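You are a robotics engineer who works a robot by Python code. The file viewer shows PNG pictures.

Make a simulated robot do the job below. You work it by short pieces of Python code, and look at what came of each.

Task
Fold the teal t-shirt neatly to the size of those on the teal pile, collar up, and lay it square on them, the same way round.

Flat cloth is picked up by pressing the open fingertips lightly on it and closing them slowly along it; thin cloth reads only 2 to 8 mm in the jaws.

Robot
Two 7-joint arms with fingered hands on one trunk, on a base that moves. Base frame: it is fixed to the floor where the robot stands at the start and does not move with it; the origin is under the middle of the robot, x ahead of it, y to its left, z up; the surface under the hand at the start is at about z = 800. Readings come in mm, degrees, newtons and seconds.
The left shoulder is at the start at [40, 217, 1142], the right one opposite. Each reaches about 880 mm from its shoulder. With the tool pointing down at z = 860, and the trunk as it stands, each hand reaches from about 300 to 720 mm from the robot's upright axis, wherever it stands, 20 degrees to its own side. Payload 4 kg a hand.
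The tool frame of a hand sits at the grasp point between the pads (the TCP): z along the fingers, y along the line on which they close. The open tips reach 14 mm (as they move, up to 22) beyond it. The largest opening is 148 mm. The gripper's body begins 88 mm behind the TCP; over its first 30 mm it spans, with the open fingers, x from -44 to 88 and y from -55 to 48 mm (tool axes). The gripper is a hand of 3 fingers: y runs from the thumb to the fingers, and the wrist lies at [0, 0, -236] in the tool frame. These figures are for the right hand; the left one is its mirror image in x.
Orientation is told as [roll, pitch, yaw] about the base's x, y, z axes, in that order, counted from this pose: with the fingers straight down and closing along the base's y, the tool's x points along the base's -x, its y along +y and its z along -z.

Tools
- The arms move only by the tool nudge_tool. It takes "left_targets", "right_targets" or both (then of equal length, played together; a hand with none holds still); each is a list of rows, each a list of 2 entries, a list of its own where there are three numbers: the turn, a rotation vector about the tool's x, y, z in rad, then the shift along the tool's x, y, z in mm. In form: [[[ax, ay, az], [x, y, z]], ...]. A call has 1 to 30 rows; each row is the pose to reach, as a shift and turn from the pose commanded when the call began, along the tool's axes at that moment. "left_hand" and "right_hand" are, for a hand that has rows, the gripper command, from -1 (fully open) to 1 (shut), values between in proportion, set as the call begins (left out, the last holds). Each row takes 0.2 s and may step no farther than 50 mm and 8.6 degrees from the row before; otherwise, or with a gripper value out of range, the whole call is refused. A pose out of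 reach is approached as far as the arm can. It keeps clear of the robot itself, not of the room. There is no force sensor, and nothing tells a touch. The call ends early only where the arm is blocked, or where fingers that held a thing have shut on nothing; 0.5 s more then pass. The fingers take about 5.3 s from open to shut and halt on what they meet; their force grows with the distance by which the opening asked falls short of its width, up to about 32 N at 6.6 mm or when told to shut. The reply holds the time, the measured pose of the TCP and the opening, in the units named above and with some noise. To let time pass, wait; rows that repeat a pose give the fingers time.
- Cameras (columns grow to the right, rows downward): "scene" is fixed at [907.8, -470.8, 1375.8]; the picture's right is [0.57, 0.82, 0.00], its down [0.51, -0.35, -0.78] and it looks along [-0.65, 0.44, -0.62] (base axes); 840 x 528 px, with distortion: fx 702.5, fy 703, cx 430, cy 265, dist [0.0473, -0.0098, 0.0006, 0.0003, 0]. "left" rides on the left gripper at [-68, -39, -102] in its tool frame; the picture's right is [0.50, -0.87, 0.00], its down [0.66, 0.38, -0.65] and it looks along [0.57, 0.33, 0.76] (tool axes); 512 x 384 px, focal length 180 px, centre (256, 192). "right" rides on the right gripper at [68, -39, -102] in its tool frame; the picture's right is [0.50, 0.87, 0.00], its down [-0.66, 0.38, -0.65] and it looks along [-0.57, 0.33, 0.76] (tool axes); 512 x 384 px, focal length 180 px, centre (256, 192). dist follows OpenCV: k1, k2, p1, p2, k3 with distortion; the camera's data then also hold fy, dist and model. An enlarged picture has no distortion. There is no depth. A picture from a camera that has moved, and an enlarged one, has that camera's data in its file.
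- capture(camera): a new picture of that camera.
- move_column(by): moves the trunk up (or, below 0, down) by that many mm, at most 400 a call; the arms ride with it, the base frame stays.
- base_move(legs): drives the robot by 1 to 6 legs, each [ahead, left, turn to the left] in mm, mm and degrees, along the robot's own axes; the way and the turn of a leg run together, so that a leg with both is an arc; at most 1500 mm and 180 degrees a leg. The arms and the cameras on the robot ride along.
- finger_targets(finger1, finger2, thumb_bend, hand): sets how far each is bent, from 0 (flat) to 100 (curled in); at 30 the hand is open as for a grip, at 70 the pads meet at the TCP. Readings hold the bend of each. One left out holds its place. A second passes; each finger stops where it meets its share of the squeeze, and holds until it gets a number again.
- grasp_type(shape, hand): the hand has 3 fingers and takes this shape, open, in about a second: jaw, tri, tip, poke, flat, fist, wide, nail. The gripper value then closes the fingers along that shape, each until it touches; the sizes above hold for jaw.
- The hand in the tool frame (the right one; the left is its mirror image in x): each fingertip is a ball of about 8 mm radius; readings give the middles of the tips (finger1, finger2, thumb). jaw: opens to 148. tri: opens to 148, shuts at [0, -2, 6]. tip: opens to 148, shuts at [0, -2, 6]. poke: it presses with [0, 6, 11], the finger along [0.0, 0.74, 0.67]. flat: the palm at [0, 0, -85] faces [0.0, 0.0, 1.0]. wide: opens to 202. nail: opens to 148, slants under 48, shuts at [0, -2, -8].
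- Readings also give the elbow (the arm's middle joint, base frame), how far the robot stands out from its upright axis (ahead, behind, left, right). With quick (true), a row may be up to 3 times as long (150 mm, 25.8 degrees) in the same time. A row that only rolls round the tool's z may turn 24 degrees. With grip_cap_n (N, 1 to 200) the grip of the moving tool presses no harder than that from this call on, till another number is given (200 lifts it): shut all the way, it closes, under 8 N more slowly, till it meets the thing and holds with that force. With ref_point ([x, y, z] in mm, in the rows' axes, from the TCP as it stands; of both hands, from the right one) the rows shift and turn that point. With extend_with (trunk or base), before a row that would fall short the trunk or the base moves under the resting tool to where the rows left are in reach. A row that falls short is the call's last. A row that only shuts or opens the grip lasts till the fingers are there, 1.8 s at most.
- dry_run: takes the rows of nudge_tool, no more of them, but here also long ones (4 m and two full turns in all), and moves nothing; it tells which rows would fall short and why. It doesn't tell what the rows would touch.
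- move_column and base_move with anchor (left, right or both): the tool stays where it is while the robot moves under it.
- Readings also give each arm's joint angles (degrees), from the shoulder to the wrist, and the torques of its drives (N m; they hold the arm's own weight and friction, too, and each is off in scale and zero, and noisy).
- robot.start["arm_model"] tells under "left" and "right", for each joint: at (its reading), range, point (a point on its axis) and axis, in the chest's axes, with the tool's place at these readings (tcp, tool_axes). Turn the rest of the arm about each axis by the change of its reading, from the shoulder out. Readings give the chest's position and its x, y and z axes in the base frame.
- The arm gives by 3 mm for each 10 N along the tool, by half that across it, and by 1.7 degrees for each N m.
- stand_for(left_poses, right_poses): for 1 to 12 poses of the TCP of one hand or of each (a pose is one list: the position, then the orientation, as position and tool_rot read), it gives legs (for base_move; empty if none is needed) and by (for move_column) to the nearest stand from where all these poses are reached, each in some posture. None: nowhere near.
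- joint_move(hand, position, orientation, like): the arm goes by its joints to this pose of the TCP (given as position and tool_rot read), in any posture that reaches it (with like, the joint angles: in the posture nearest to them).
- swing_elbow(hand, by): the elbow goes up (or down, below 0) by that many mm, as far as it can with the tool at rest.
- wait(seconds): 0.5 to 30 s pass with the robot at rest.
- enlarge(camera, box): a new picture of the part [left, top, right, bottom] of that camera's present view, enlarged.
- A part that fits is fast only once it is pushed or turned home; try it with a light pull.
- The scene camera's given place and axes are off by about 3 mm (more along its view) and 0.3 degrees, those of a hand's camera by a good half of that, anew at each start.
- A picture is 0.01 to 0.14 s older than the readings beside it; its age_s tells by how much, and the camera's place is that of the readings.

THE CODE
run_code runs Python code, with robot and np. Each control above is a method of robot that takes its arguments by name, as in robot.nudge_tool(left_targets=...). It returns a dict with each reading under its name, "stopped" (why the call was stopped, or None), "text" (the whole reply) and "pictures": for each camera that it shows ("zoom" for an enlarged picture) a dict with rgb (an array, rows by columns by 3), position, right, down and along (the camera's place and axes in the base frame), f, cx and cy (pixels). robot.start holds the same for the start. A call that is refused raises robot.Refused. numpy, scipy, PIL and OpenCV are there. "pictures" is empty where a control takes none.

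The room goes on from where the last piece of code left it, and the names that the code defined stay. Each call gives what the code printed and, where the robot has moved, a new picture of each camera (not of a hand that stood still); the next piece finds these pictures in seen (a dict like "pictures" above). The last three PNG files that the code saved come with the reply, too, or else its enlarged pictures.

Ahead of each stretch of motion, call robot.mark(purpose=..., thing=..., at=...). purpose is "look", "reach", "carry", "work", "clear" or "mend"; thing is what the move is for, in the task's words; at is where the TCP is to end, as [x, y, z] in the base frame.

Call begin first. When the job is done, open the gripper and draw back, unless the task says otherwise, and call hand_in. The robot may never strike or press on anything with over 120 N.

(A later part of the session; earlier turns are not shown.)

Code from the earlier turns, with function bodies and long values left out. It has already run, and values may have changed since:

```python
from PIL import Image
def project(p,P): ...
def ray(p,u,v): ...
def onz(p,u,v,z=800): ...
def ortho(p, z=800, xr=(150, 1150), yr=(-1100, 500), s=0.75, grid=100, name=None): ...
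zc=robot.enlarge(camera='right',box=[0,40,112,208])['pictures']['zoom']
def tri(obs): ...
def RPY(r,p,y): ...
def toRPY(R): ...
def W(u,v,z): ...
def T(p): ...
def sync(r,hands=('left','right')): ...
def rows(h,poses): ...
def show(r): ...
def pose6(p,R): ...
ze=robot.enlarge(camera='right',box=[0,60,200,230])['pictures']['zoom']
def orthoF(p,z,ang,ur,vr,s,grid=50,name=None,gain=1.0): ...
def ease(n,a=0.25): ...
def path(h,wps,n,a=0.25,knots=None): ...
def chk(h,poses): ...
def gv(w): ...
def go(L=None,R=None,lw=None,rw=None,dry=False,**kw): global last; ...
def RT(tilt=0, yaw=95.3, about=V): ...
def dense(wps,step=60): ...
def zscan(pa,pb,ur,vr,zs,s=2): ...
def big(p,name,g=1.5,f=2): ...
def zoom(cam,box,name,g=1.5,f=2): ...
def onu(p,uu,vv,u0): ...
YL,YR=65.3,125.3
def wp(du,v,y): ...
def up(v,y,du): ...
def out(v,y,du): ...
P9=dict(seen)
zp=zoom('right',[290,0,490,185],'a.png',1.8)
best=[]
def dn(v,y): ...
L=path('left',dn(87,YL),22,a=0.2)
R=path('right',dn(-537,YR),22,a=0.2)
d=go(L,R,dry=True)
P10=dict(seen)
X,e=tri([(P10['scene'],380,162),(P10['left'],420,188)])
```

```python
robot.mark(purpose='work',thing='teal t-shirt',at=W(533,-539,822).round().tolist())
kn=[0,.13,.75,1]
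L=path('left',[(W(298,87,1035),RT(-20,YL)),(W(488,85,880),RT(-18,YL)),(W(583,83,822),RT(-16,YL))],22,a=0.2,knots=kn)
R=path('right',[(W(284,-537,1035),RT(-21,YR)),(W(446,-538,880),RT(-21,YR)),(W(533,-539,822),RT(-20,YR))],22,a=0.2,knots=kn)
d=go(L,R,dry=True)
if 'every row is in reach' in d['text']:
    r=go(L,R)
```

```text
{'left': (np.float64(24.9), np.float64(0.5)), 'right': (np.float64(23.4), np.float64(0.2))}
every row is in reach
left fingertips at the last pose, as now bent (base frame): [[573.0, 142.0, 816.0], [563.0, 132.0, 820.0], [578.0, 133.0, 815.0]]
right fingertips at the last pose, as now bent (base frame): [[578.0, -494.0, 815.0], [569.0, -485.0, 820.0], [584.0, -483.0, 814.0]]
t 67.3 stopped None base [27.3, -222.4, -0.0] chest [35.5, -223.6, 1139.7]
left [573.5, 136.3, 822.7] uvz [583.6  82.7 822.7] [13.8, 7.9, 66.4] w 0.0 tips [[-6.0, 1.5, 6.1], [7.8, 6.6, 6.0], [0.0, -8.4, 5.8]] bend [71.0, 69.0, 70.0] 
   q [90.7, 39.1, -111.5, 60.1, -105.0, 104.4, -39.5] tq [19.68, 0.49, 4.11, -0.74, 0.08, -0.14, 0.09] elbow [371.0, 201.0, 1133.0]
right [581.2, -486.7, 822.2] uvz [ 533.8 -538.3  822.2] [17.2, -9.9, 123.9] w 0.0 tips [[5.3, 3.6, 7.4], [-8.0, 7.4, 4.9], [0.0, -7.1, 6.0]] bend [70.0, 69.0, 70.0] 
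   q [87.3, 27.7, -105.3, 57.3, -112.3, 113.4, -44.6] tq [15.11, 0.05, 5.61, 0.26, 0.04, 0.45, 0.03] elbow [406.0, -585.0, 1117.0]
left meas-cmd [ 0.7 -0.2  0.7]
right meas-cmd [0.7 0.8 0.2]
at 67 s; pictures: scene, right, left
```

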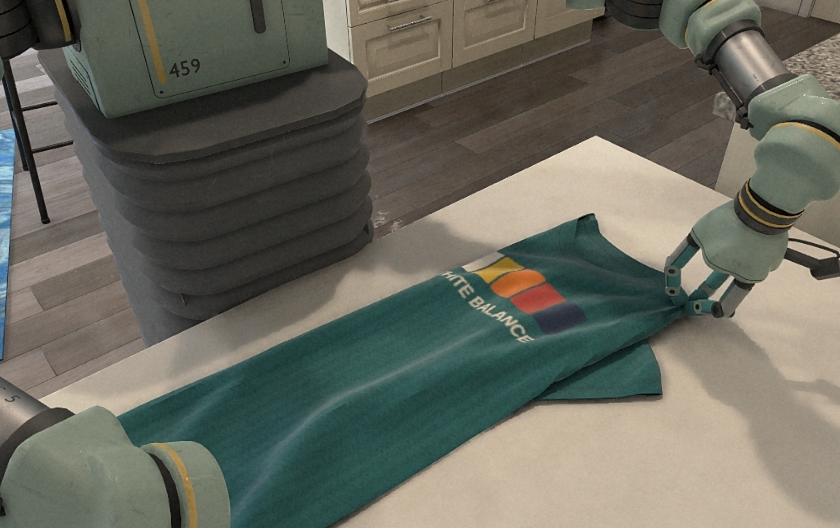

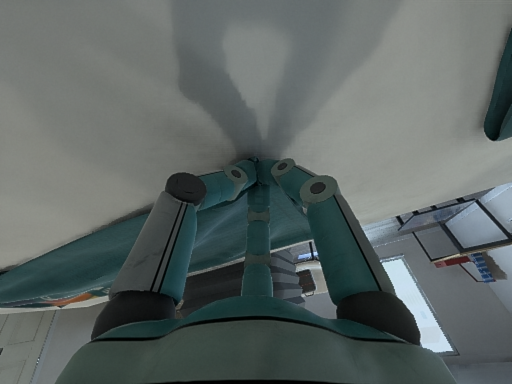

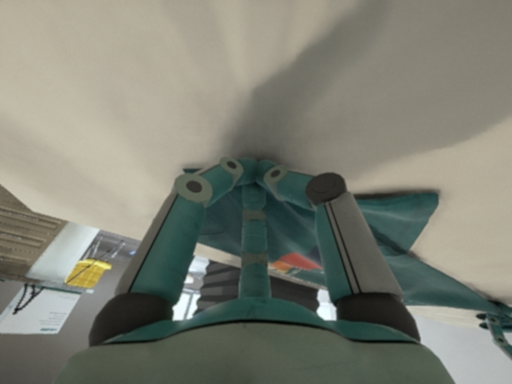

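```python
P11=dict(seen)
orthoF(P11['scene'],812,5.3,(230,730),(-620,200),1.4,gain=1.5,name='a.png')
i1=orthoF(P11['left'],812,5.3,(230,730),(-300,200),1.2,gain=1.4); i2=orthoF(P11['right'],812,5.3,(230,730),(-640,-140),1.2,gain=1.7)
Image.fromarray(np.hstack([i1,i2])).save('b.png')
zoom('scene',[420,190,740,430],'c.png',1.8,1.3)
```

```text
at 67 s; pictures: a.png, b.png, c.png
```

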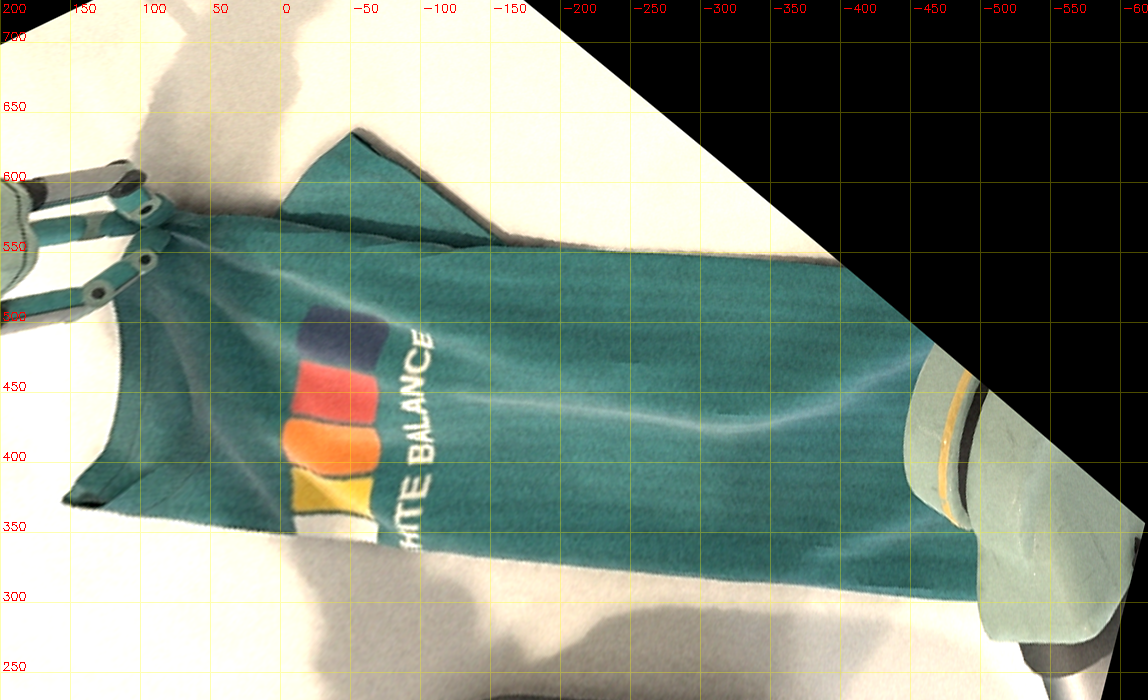

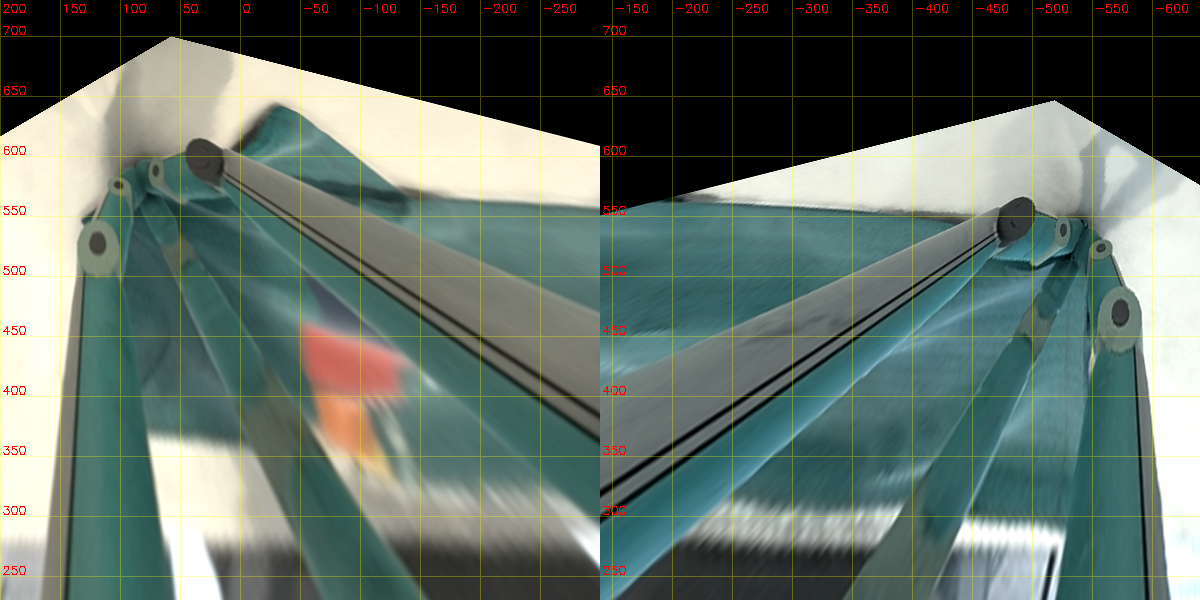

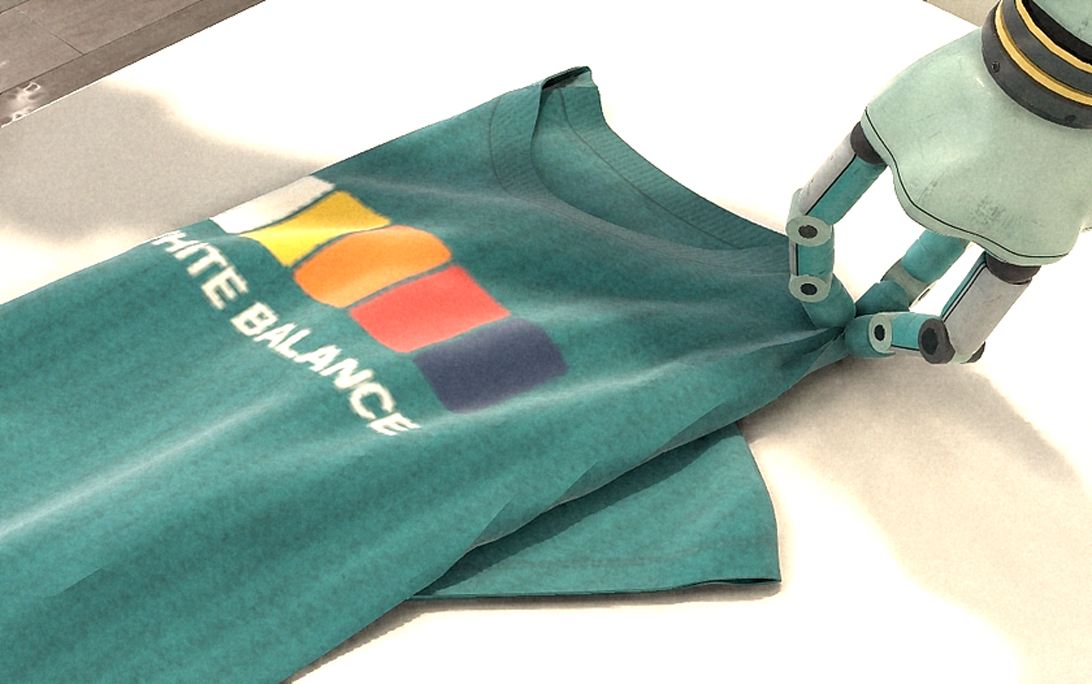

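```python
robot.mark(purpose='mend',thing='teal t-shirt',at=W(556,-538,840).round().tolist())
L=path('left',[(W(636,80,852),RT(-5,YL))],7,a=0.35); R=path('right',[(W(556,-539,842),RT(-14,YR))],7,a=0.35)
d=go(L,R,dry=True)
if 'every row is in reach' in d['text']:
    r=go(L,R)
    sc=r['pictures']['scene']; orthoF(sc,812,5.3,(230,760),(-620,200),1.4,gain=1.5,name='a.png')
```

```text
{'left': (np.float64(13.4), np.float64(2.4)), 'right': (np.float64(6.7), np.float64(1.3))}
every row is in reach
left fingertips at the last pose, as now bent (base frame): [[627.0, 144.0, 847.0], [617.0, 134.0, 848.0], [632.0, 135.0, 847.0]]
right fingertips at the last pose, as now bent (base frame): [[602.0, -492.0, 835.0], [592.0, -482.0, 839.0], [608.0, -481.0, 835.0]]
t 69.3 stopped None base [27.4, -222.4, -0.0] chest [35.9, -223.6, 1139.7]
left [626.8, 137.9, 853.1] uvz [636.9  79.4 853.1] [3.9, 2.5, 65.4] w 0.0 tips [[-6.0, 1.5, 6.1], [7.8, 6.6, 6.0], [0.0, -8.4, 5.8]] bend [71.0, 69.0, 70.0] 
   q [93.1, 38.8, -108.1, 59.1, -107.2, 97.6, -36.0] tq [21.24, 0.77, 4.84, -0.71, 0.13, -0.12, 0.11] elbow [372.0, 199.0, 1147.0]
right [603.8, -484.9, 842.0] uvz [ 556.4 -538.6  842. ] [11.9, -6.9, 124.7] w 0.0 tips [[5.3, 3.6, 7.4], [-8.0, 7.4, 4.9], [0.0, -7.1, 6.0]] bend [70.0, 69.0, 70.0] 
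   q [89.3, 28.9, -103.1, 59.8, -113.5, 109.8, -41.2] tq [15.88, 1.02, 6.24, 0.65, 0.02, 0.37, 0.07] elbow [403.0, -592.0, 1129.0]
left meas-cmd [ 0.9 -0.5  1.1]
right meas-cmd [0.4 0.4 0. ]
Traceback (most recent call last):
  File "code41", line 7, in <module>
    sc=r['pictures']['scene']; orthoF(sc,812,5.3,(230,760),(-620,200),1.4,gain=1.5,name='a.png')
       ~~~~~~~~~~~~~^^^^^^^^^
KeyError: 'scene'
at 69 s; pictures: scene, right, left
```

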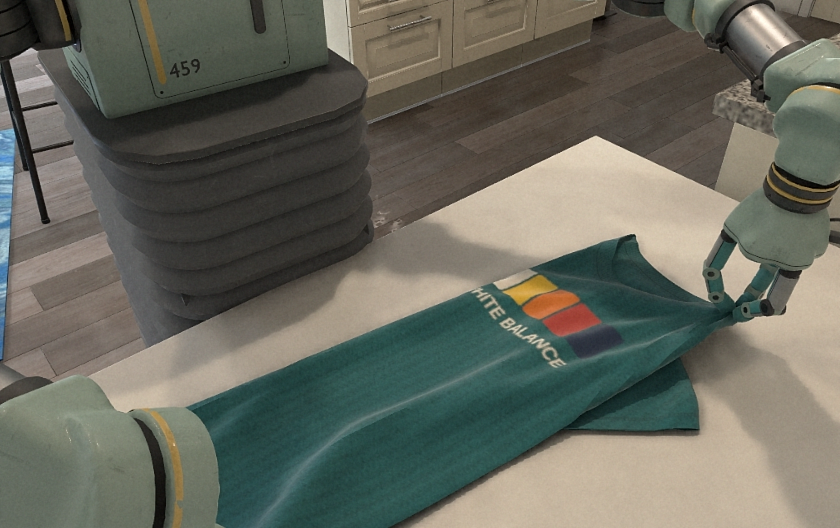

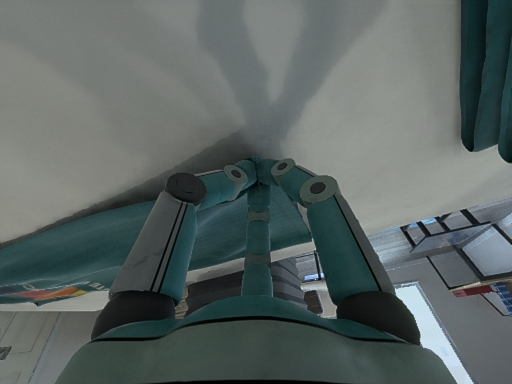

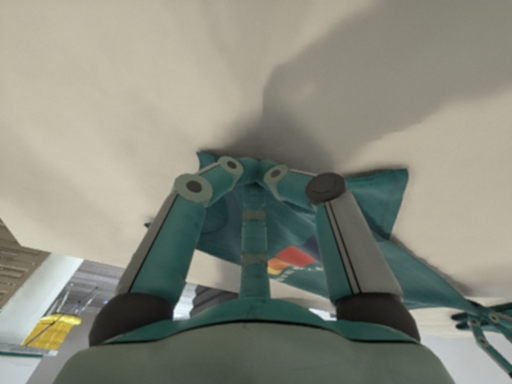

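```python
P12=dict(seen)
orthoF(P12['scene'],812,5.3,(230,760),(-620,200),1.4,gain=1.5,name='a.png')
zoom('right',[0,140,340,330],'b.png',2.0)
zoom('left',[130,120,512,340],'c.png',1.7)
```

```text
at 69 s; pictures: a.png, b.png, c.png
```

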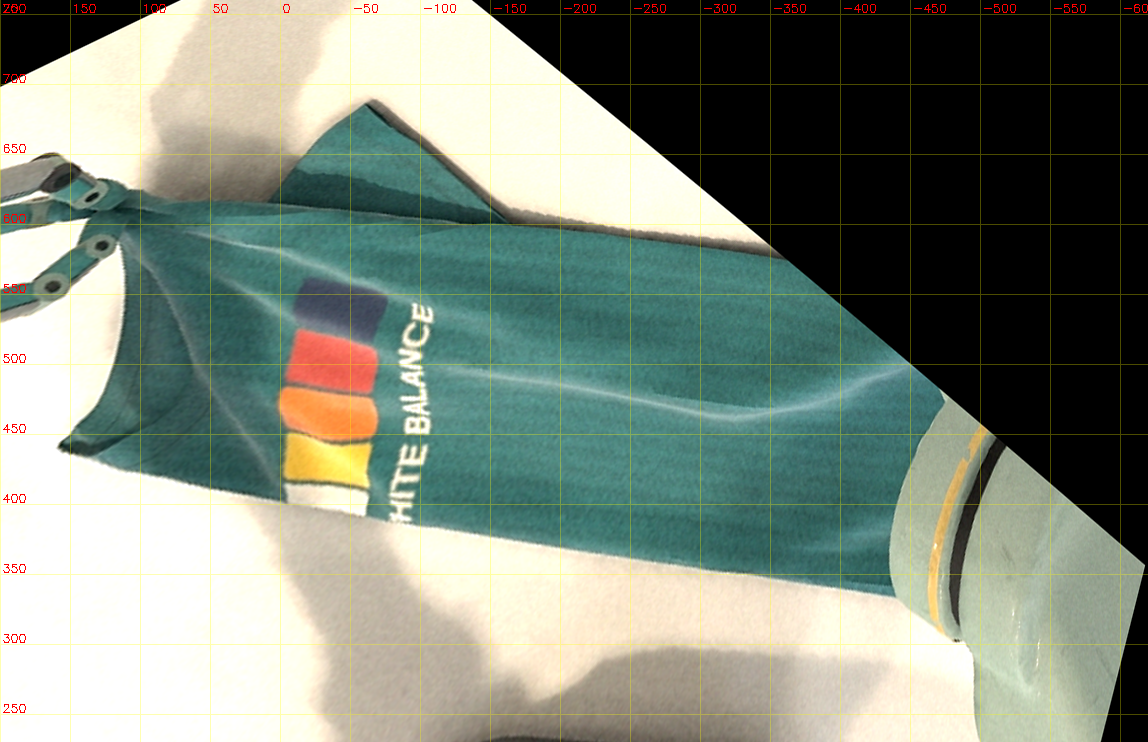

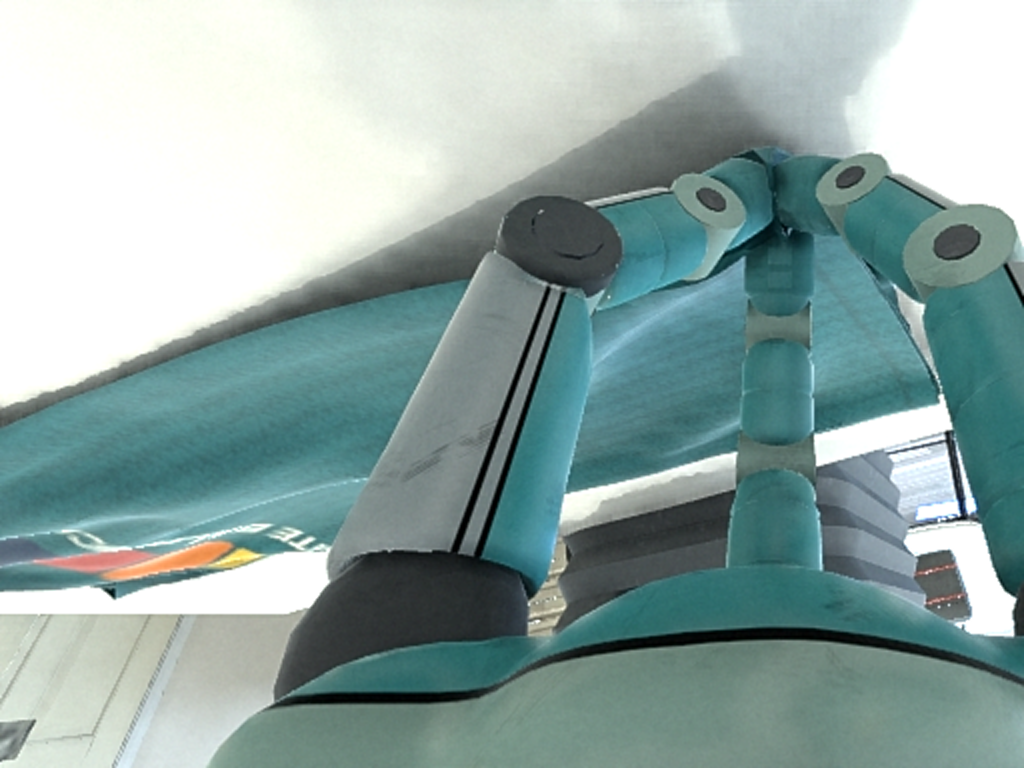

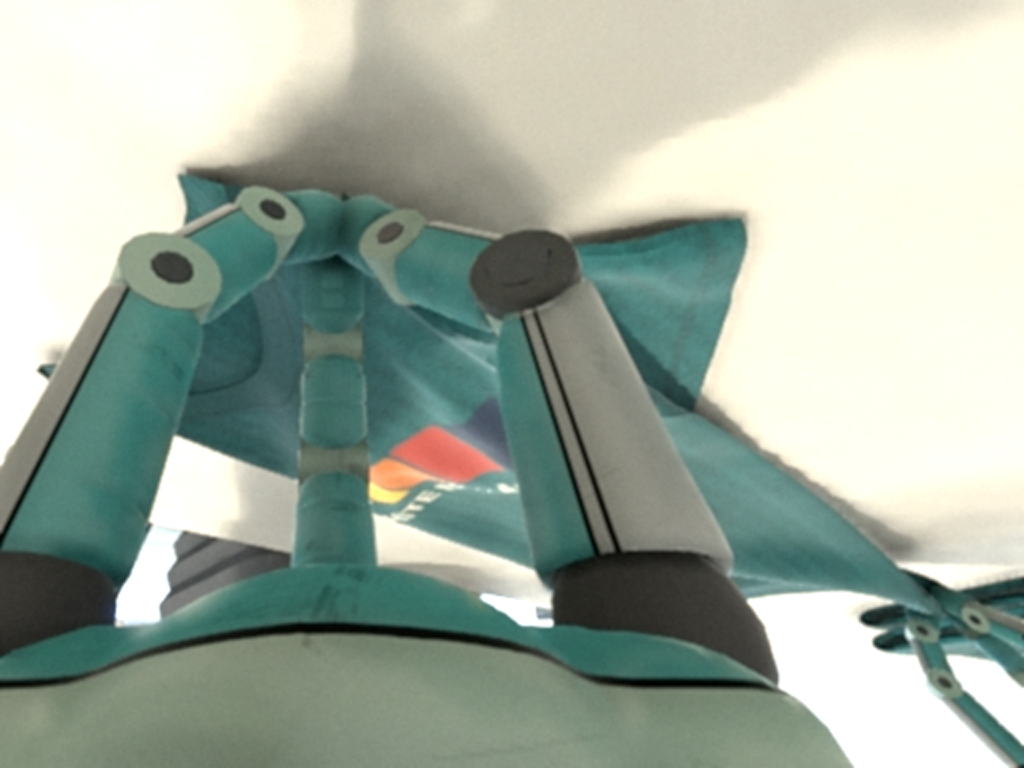

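```python
robot.mark(purpose='mend',thing='teal t-shirt',at=W(274,-538,1060).round().tolist())
kn=[0,.36,.68,1]
L=path('left',[(W(520,80,955),RT(-10,YL)),(W(412,82,1052),RT(-14,YL)),(W(304,85,1090),RT(-19,YL))],20,a=0.2,knots=kn)
R=path('right',[(W(445,-539,935),RT(-17,YR)),(W(350,-539,1028),RT(-19,YR)),(W(274,-538,1060),RT(-21,YR))],20,a=0.2,knots=kn)
print([round(np.linalg.norm(a[0]-b[0]),1) for a,b in zip(L,R)])
d=go(L,R,dry=True)
if 'every row is in reach' in d['text']:
    r=go(L,R)
    sc=robot.capture(camera='scene')['pictures']['scene']; big(sc,'a.png',2.0,1.4)
```

```text
[np.float64(624.2), np.float64(624.1), np.float64(624.1), np.float64(624.0), np.float64(623.9), np.float64(623.8), np.float64(623.8), np.float64(623.9), np.float64(624.0), np.float64(624.2), np.float64(624.4), np.float64(624.5), np.float64(624.5), np.float64(624.5), np.float64(624.5), np.float64(624.4), np.float64(624.4), np.float64(624.4), np.float64(624.4), np.float64(624.4)]
{'left': (np.float64(30.2), np.float64(1.0)), 'right': (np.float64(28.5), np.float64(0.5))}
every row is in reach
left fingertips at the last pose, as now bent (base frame): [[293.0, 119.0, 1083.0], [284.0, 108.0, 1087.0], [298.0, 110.0, 1082.0]]
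right fingertips at the last pose, as now bent (base frame): [[320.0, -518.0, 1053.0], [311.0, -509.0, 1058.0], [325.0, -507.0, 1051.0]]
t 73.8 stopped None base [27.4, -222.4, -0.0] chest [33.5, -223.7, 1139.7]
left [294.3, 112.7, 1089.2] uvz [ 303.5   85.  1089.2] [16.3, 9.4, 66.8] w 0.0 tips [[-6.0, 1.5, 6.1], [7.8, 6.6, 6.0], [0.0, -8.4, 5.8]] bend [71.0, 69.0, 70.0] 
   q [135.1, 69.2, -108.1, 123.5, -102.4, 142.7, -21.3] tq [10.12, -7.39, 4.86, -1.98, 0.6, 0.35, 0.05] elbow [187.0, 324.0, 1245.0]
right [322.4, -510.8, 1058.8] uvz [ 273.8 -538.4 1058.8] [18.0, -10.2, 123.9] w 0.0 tips [[5.3, 3.6, 7.4], [-8.0, 7.4, 4.9], [0.0, -7.1, 6.0]] bend [70.0, 69.0, 70.0] 
   q [117.6, 59.4, -95.9, 123.5, -101.4, 136.3, -18.2] tq [9.11, -3.66, 6.51, 0.04, 0.22, 0.69, 0.02] elbow [259.0, -740.0, 1236.0]
left meas-cmd [-0.5 -0.  -0.8]
right meas-cmd [-0.1 -0.4 -1.2]
at 74 s; pictures: scene, right, left, a.png
```

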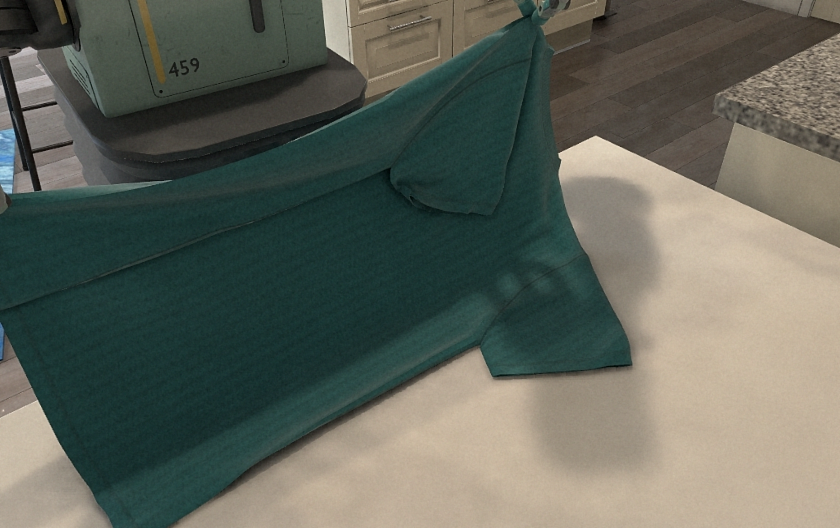

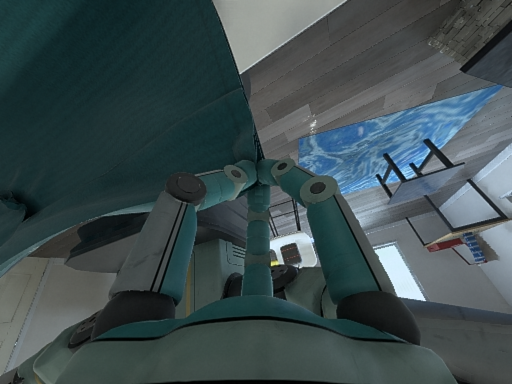

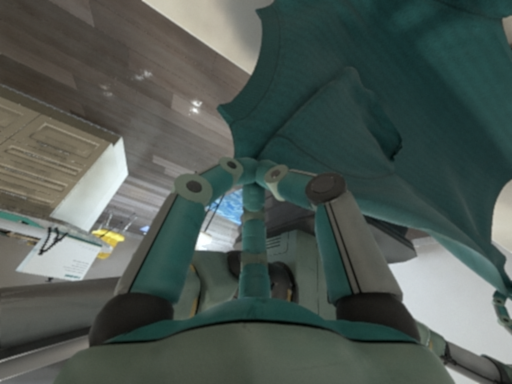

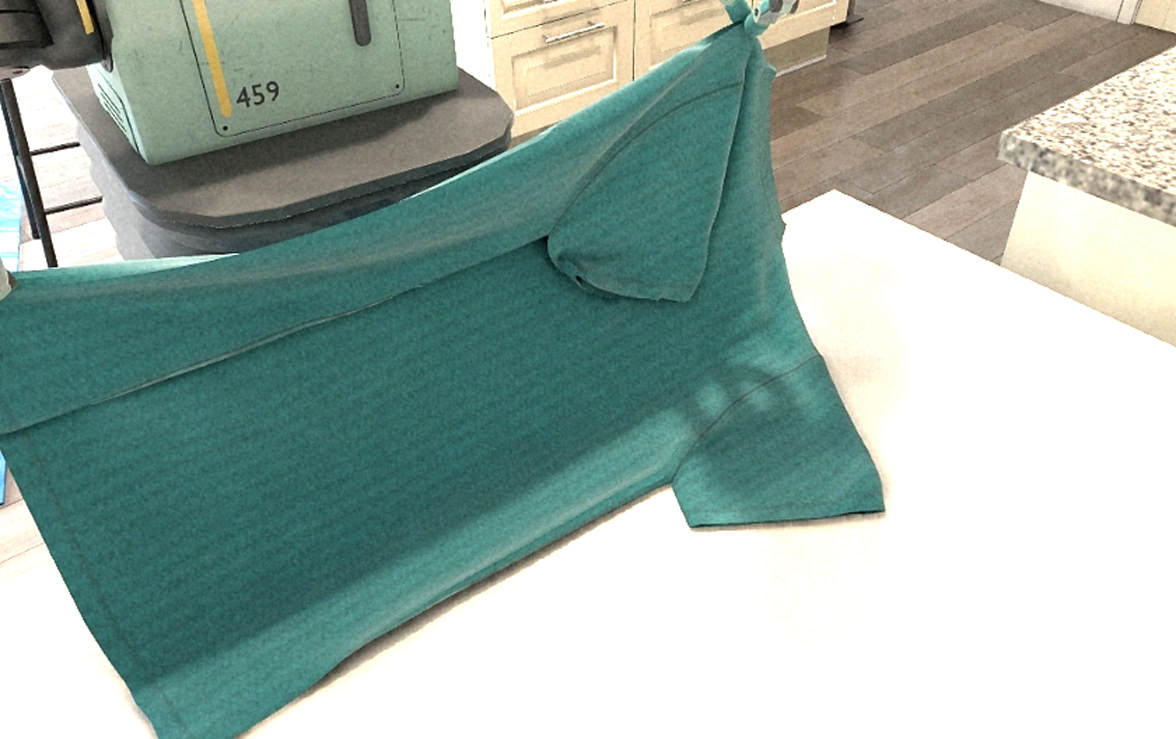

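```python
P13=dict(seen)
for n,q in [('flap edge',(175,524)),('flap edge',(222,490)),('flap edge',(300,441)),('flap edge',(380,397)),('armpit',(481,344)),('cuff',(494,377)),('tip',(632,365)),('shoulder seam',(586,252))]: print(n,T(onz(P13['scene'],*q,806)).round())
X,e=tri([(P13['scene'],493,214),(P13['left'],353,68)]); print('far sleeve tip',T(X).round(),e)
X,e=tri([(P13['scene'],391,169),(P13['left'],395,185)]); print('far armpit',T(X).round(),e)
for q in((60,189),(170,181),(280,148),(380,97),(450,55)): print('ridge',q,onu(P13['scene'],*q,290))
zoom('scene',[360,20,600,260],'c.png',2.2,1.3)
zoom('right',[150,20,330,190],'a.png',2.4)
```

```text
flap edge [ 447. -502.  806.]
flap edge [ 443. -454.  806.]
flap edge [ 442. -371.  806.]
flap edge [ 447. -276.  806.]
armpit [ 458. -141.  806.]
cuff [ 504. -165.  806.]
tip [588. -35. 806.]
shoulder seam [421.  85. 806.]
far sleeve tip [339. -11. 865.] [array([0.7, 0.4]), array([-0.2,  0.9])]
far armpit [ 296. -145.  970.] [array([-3.7, -4.9]), array([ 1.9, -4.3])]
ridge (60, 189) [ 290. -469. 1064.]
ridge (170, 181) [ 290. -382. 1038.]
ridge (280, 148) [ 290. -270. 1032.]
ridge (380, 97) [ 290. -146. 1049.]
ridge (450, 55) [ 290.  -48. 1070.]
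at 79 s; pictures: c.png, a.png
```

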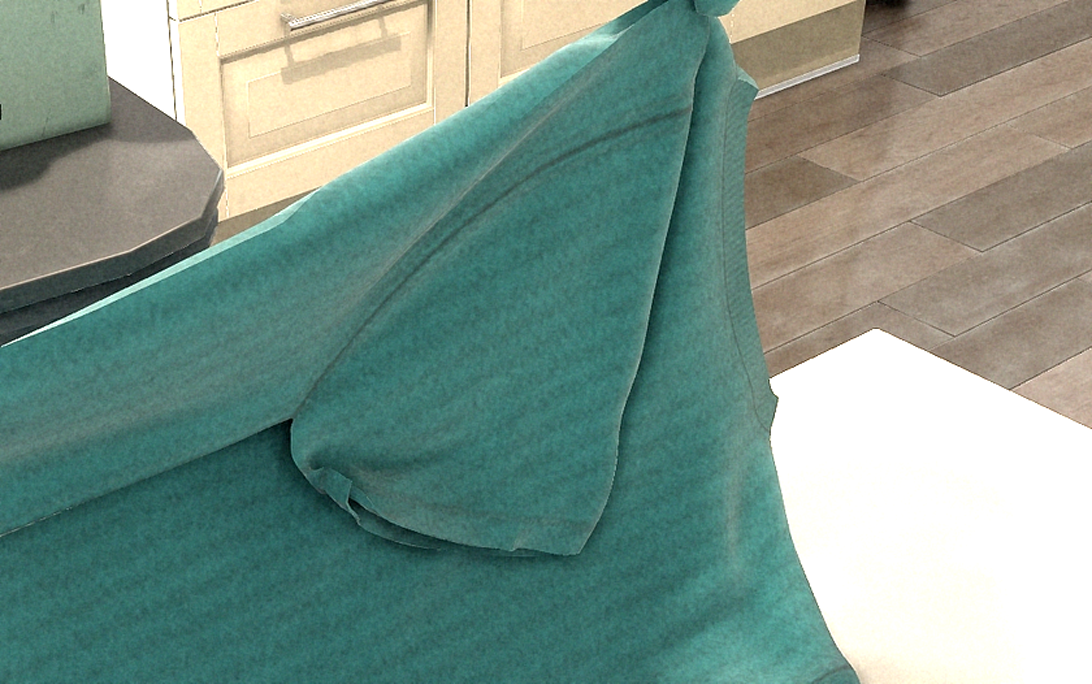

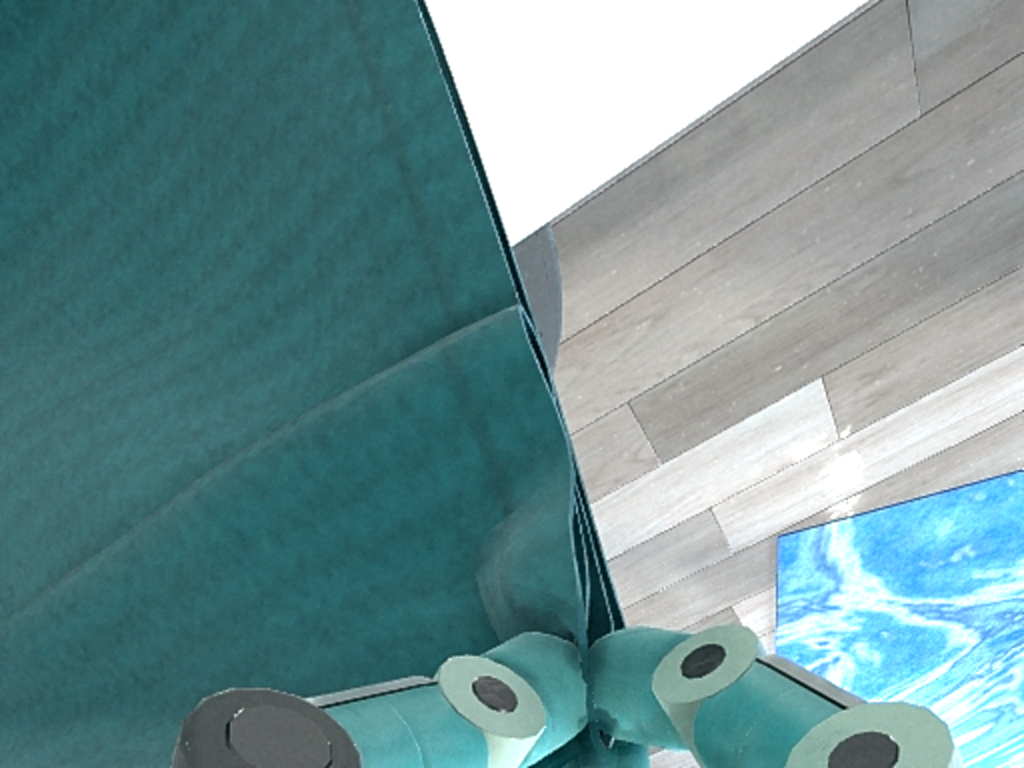

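```python
robot.mark(purpose='work',thing='teal t-shirt',at=W(608,-539,822).round().tolist())
kn=[0,.17,.47,.75,1]
L=path('left',[(W(364,85,1087),RT(-19,YL)),(W(460,85,990),RT(-19,YL)),(W(545,84,885),RT(-17,YL)),(W(618,83,822),RT(-9,YL))],25,a=0.18,knots=kn)
R=path('right',[(W(360,-538,1057),RT(-21,YR)),(W(455,-538,963),RT(-21,YR)),(W(522,-539,880),RT(-20,YR)),(W(608,-540,822),RT(-8,YR))],25,a=0.18,knots=kn)
d=go(L,R,dry=True)
if 'every row is in reach' in d['text']:
    r=go(L,R)
    sc=robot.capture(camera='scene')['pictures']['scene']; orthoF(sc,814,5.3,(230,760),(-620,200),1.4,gain=1.5,name='a.png')
```

```text
{'left': (np.float64(25.4), np.float64(1.6)), 'right': (np.float64(24.4), np.float64(2.3))}
every row is in reach
left fingertips at the last pose, as now bent (base frame): [[609.0, 145.0, 817.0], [599.0, 135.0, 818.0], [614.0, 137.0, 816.0]]
right fingertips at the last pose, as now bent (base frame): [[655.0, -488.0, 815.0], [644.0, -478.0, 818.0], [660.0, -477.0, 815.0]]
t 85.1 stopped None base [27.3, -222.4, -0.0] chest [35.6, -223.3, 1142.0]
left [608.0, 139.7, 822.7] uvz [618.3  82.9 822.7] [7.5, 4.4, 65.7] w 0.0 tips [[-6.0, 1.5, 6.1], [7.8, 6.6, 6.0], [0.0, -8.4, 5.8]] bend [71.0, 69.0, 70.0] 
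   q [89.5, 38.5, -108.4, 57.9, -106.7, 98.2, -37.2] tq [19.99, 1.44, 4.14, -1.26, 0.12, -0.11, 0.03] elbow [373.0, 198.0, 1131.0]
right [656.5, -480.6, 822.5] uvz [ 609.3 -539.2  822.5] [6.9, -3.9, 125.2] w 0.0 tips [[5.3, 3.6, 7.4], [-8.0, 7.4, 4.9], [0.0, -7.1, 6.0]] bend [70.0, 69.0, 70.0] 
   q [86.3, 21.8, -102.4, 43.5, -112.4, 103.0, -46.7] tq [15.94, 0.45, 4.93, 0.33, -0.16, -0.06, 0.11] elbow [418.0, -549.0, 1114.0]
left meas-cmd [ 0.3 -0.   0.7]
right meas-cmd [1.2 0.9 0.5]
at 85 s; pictures: scene, right, left, a.png
```

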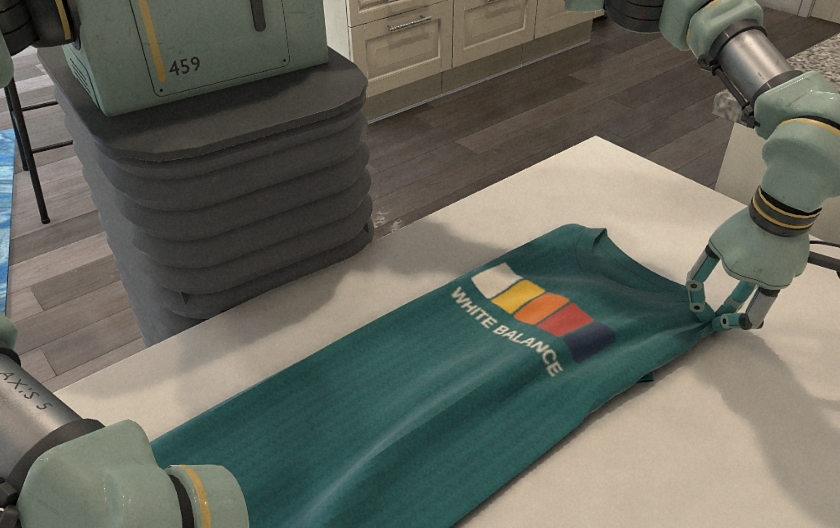

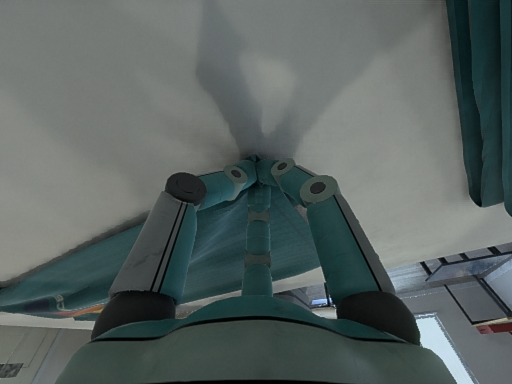

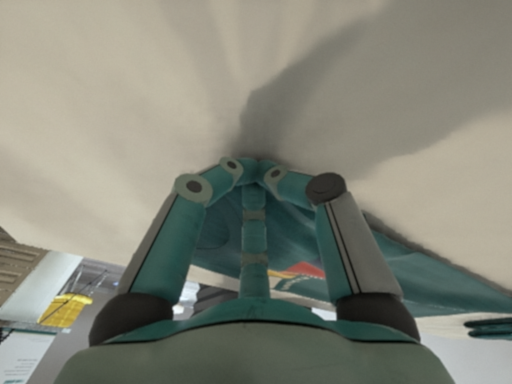

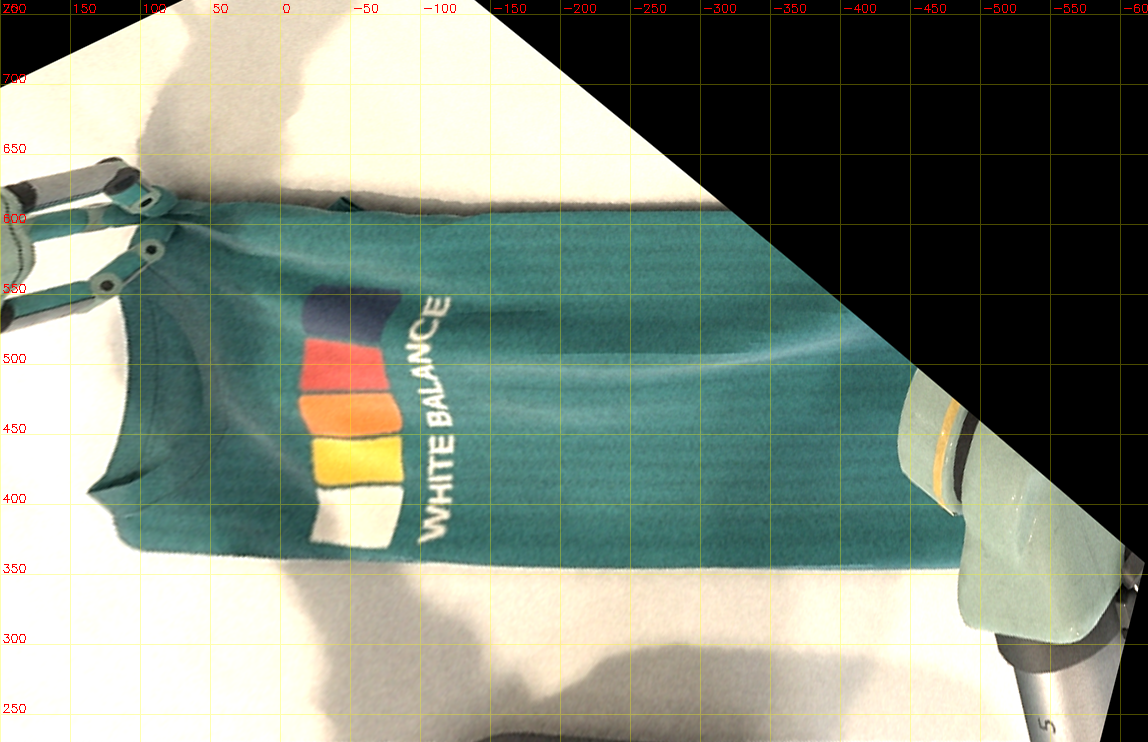

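```python
robot.mark(purpose='clear',thing='teal t-shirt',at=W(622,-554,828).round().tolist())
L=path('left',[(W(632,97,827),RT(-6,YL))],9,a=0.1); R=path('right',[(W(621,-554,827),RT(-5,YR))],9,a=0.1)
d=go(L,R,dry=True)
if 'every row is in reach' in d['text']:
    r=go(L,R,lw=50,rw=50)
# free check of the next poses
YL2,YR2=155.3,215.3
def seqL(): return [(W(628,97,880),RT(0,YL)),(W(500,-60,910),RT(0,110)),(W(366,-226,880),RT(0,YL2)),(W(366,-226,816),RT(0,YL2)),(W(380,-226,1000),RT(0,YL2)),(W(380,-226,1170),RT(0,YL2))]
def seqR(): return [(W(618,-554,880),RT(0,YR)),(W(610,-400,910),RT(0,170)),(W(606,-226,880),RT(0,YR2)),(W(606,-226,816),RT(0,YR2)),(W(592,-226,1000),RT(0,YR2)),(W(592,-226,1170),RT(0,YR2))]
d=go(seqL(),seqR(),dry=True)
```

```text
{'left': (np.float64(2.5), np.float64(0.4)), 'right': (np.float64(2.4), np.float64(0.4))}
every row is in reach
left fingertips at the last pose, as now bent (base frame): [[622.0, 161.0, 822.0], [611.0, 150.0, 823.0], [626.0, 152.0, 821.0]]
right fingertips at the last pose, as now bent (base frame): [[669.0, -501.0, 820.0], [659.0, -491.0, 823.0], [675.0, -490.0, 821.0]]
t 88.4 stopped None base [27.4, -222.4, -0.0] chest [36.1, -223.4, 1142.0]
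left [620.7, 154.6, 828.0] uvz [632.3  96.6 828. ] [5.0, 2.8, 65.6] w 51.6 tips [[-28.5, 16.7, 5.6], [29.5, 16.7, 5.7], [-0.7, -32.9, 6.4]] bend [56.0, 56.0, 56.0] 
   q [89.9, 39.3, -107.8, 56.4, -107.1, 96.2, -38.2] tq [20.69, 1.18, 4.1, -1.02, 0.23, 0.11, 0.13] elbow [371.0, 202.0, 1133.0]
right [669.2, -493.7, 827.4] uvz [ 620.7 -553.4  827.4] [4.3, -2.8, 125.5] w 52.2 tips [[29.7, 17.6, 6.1], [-28.5, 18.2, 6.1], [1.0, -33.0, 4.2]] bend [56.0, 56.0, 56.0] 
   q [86.5, 22.9, -101.5, 42.7, -112.3, 100.6, -47.5] tq [16.8, 0.89, 5.26, 0.67, -0.06, 0.25, 0.1] elbow [416.0, -556.0, 1116.0]
left meas-cmd [ 0.4 -0.4  1. ]
right meas-cmd [-0.3  0.6  0.4]
{'left': (np.float64(215.4), np.float64(45.3)), 'right': (np.float64(184.5), np.float64(45.3))}
left hand would fall short: row 6 (row 6: the arm would meet the other arm; short by 12.0 mm and 0.0 degrees; another posture of the arm reaches the last pose; with extend_with the robot looks for a place from which the rows are in reach)
right hand would fall short: row 6 (row 6: the arm would meet the robot's body; short by 24.0 mm and 0.0 degrees; the last pose is in reach with the trunk moved by 50.0 mm; with extend_with the robot looks for a place from which the rows are in reach)
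left fingertips at the last pose, as now bent (base frame): [[364.0, -193.0, 1164.0], [417.0, -217.0, 1164.0], [411.0, -160.0, 1164.0]]
right fingertips at the last pose, as now bent (base frame): [[642.0, -168.0, 1165.0], [595.0, -201.0, 1165.0], [590.0, -144.0, 1166.0]]
at 88 s; pictures: scene, right, left
```

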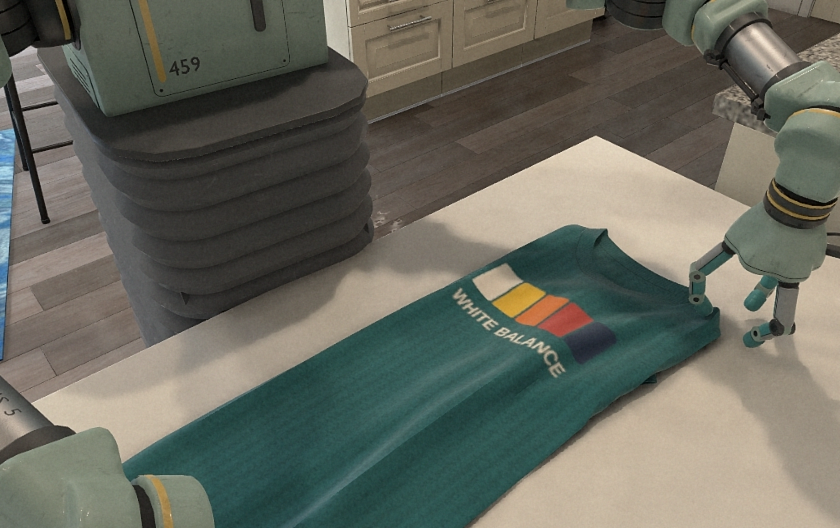

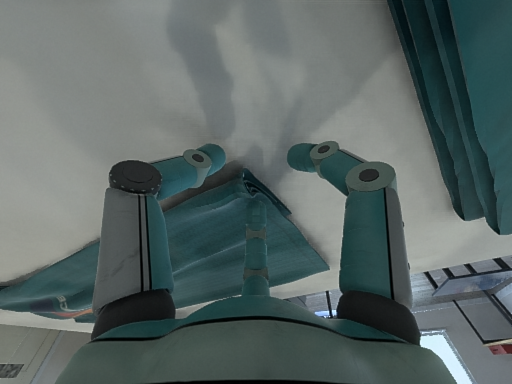

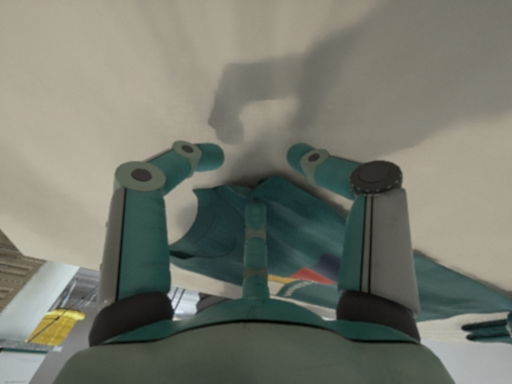

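```python
def pair(c,d,s,tilt=0):
    a=np.radians(d); l=np.array([-np.sin(a),np.cos(a),0]); c=np.asarray(c,float)
    return (c+s*l,RT(tilt,d+60,l)),(c-s*l,RT(tilt,d+120,l))
def pairs(lst):
    q=[pair(*a) for a in lst]; return [a for a,b in q],[b for a,b in q]
for lift in ([(W(486,-226,1000),95.3,106,0),(W(495,-226,1080),93,106,0),(W(510,-230,1170),78,106,8),(W(530,-235,1215),50,106,22),(W(560,-240,1228),17,106,35)],
             [(W(486,-226,1000),95.3,106,0),(W(486,-226,1100),95.3,106,0),(W(486,-226,1170),85,106,5),(W(520,-226,1215),50,106,22),(W(560,-226,1228),17,106,35)]):
    a,b=pairs(lift)
    d=go(seqL()[:4]+a,seqR()[:4]+b,dry=True)
zoom('right',[200,140,350,300],'a.png',2.0)
zoom('scene',[560,260,760,420],'b.png',1.8,1.2)
```

```text
{'left': (np.float64(215.4), np.float64(45.3)), 'right': (np.float64(184.5), np.float64(45.3))}
every row is in reach
left fingertips at the last pose, as now bent (base frame): [[540.0, -52.0, 1224.0], [532.0, -107.0, 1207.0], [577.0, -93.0, 1241.0]]
right fingertips at the last pose, as now bent (base frame): [[622.0, -320.0, 1223.0], [585.0, -279.0, 1207.0], [629.0, -266.0, 1241.0]]
{'left': (np.float64(215.4), np.float64(45.3)), 'right': (np.float64(184.5), np.float64(45.3))}
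every row is in reach
left fingertips at the last pose, as now bent (base frame): [[539.0, -39.0, 1224.0], [531.0, -94.0, 1207.0], [576.0, -80.0, 1241.0]]
right fingertips at the last pose, as now bent (base frame): [[621.0, -306.0, 1223.0], [584.0, -265.0, 1207.0], [628.0, -252.0, 1241.0]]
at 88 s; pictures: scene, a.png, b.png
```

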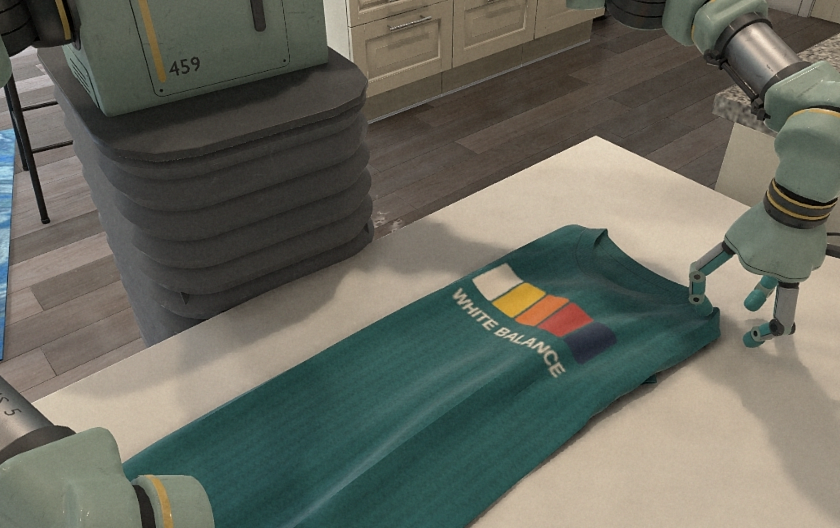

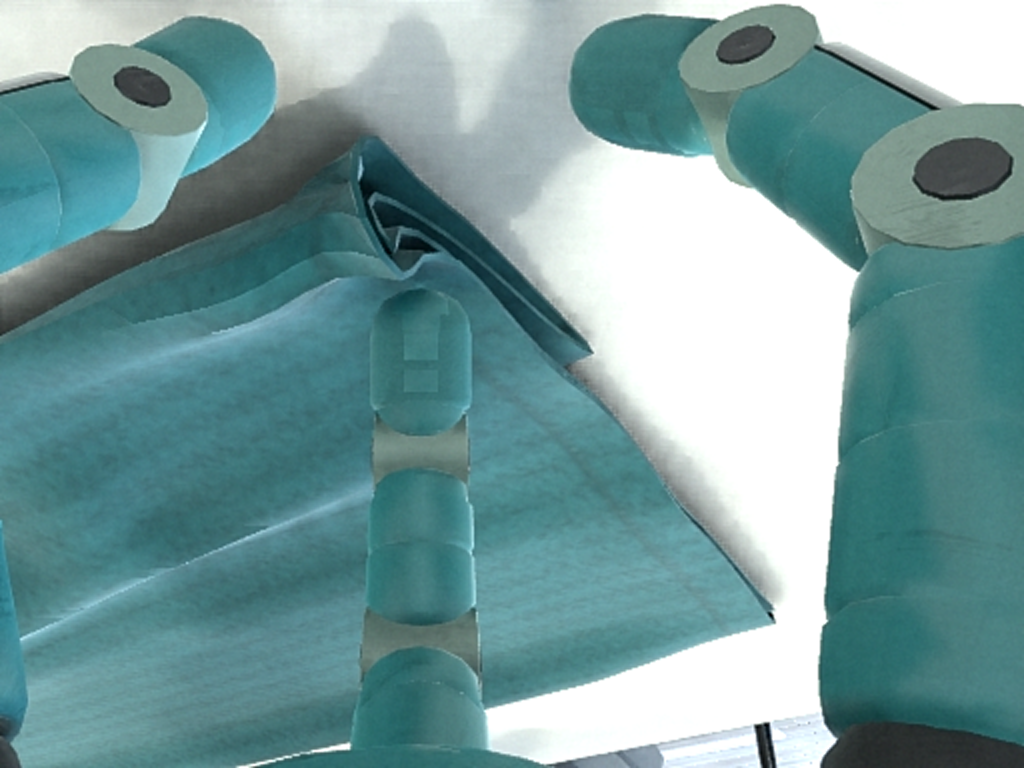

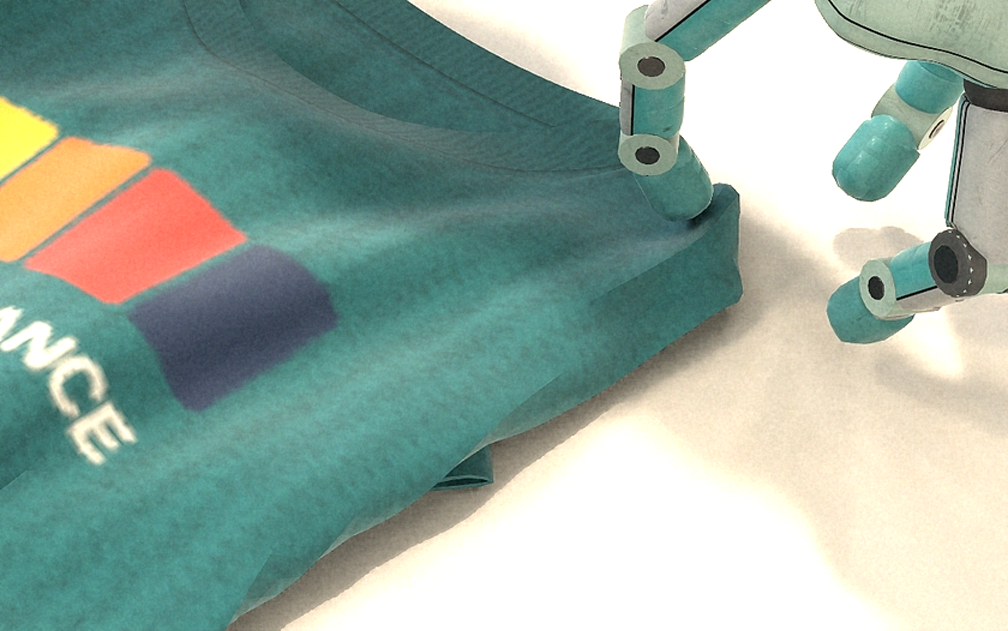

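```python
robot.mark(purpose='reach',thing='teal t-shirt',at=W(606,-226,885).round().tolist())
kn=[0,.16,.58,1]
L=path('left',[(W(630,94,882),RT(-2,YL+4)),(W(490,-50,925),RT(0,110)),(W(366,-226,885),RT(0,YL2))],22,a=0.2,knots=kn)
R=path('right',[(W(620,-550,880),RT(-2,YR+4)),(W(612,-390,915),RT(0,170)),(W(606,-226,885),RT(0,YR2))],22,a=0.2,knots=kn)
d=go(L,R,dry=True)
if 'every row is in reach' in d['text']:
    r=go(L,R,lw=68,rw=68)
```

```text
{'left': (np.float64(35.5), np.float64(6.1)), 'right': (np.float64(28.1), np.float64(6.1))}
every row is in reach
left fingertips at the last pose, as now bent (base frame): [[352.0, -195.0, 879.0], [405.0, -219.0, 879.0], [399.0, -161.0, 879.0]]
right fingertips at the last pose, as now bent (base frame): [[657.0, -166.0, 880.0], [610.0, -199.0, 880.0], [604.0, -142.0, 881.0]]
t 94.4 stopped None base [27.4, -222.4, -0.0] chest [35.6, -223.2, 1140.7]
left [385.6, -190.9, 885.2] uvz [ 366.3 -225.7  885.2] [-0.1, 0.2, 155.1] w 68.2 tips [[-37.4, 20.8, 5.1], [36.5, 22.0, 6.1], [0.3, -42.6, 5.9]] bend [52.0, 52.0, 52.0] 
   q [84.2, 19.1, -87.3, 124.6, -132.8, 115.3, 132.1] tq [16.77, 0.64, 5.04, 0.64, 0.22, 0.03, 0.05] elbow [423.0, 84.0, 1107.0]
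right [623.4, -168.3, 885.7] uvz [ 605.2 -225.2  885.7] [0.0, 0.0, -144.7] w 68.4 tips [[36.5, 21.7, 5.7], [-36.0, 21.1, 6.1], [0.4, -42.5, 5.1]] bend [52.0, 52.0, 51.0] 
   q [93.6, -6.1, -103.4, 48.5, -108.4, 98.5, -102.0] tq [15.99, 0.92, 5.4, 0.27, -0.07, 0.2, 0.05] elbow [429.0, -373.0, 1157.0]
left meas-cmd [0.3 0.3 0.2]
right meas-cmd [-0.9  0.8  0.7]
at 94 s; pictures: scene, right, left
```

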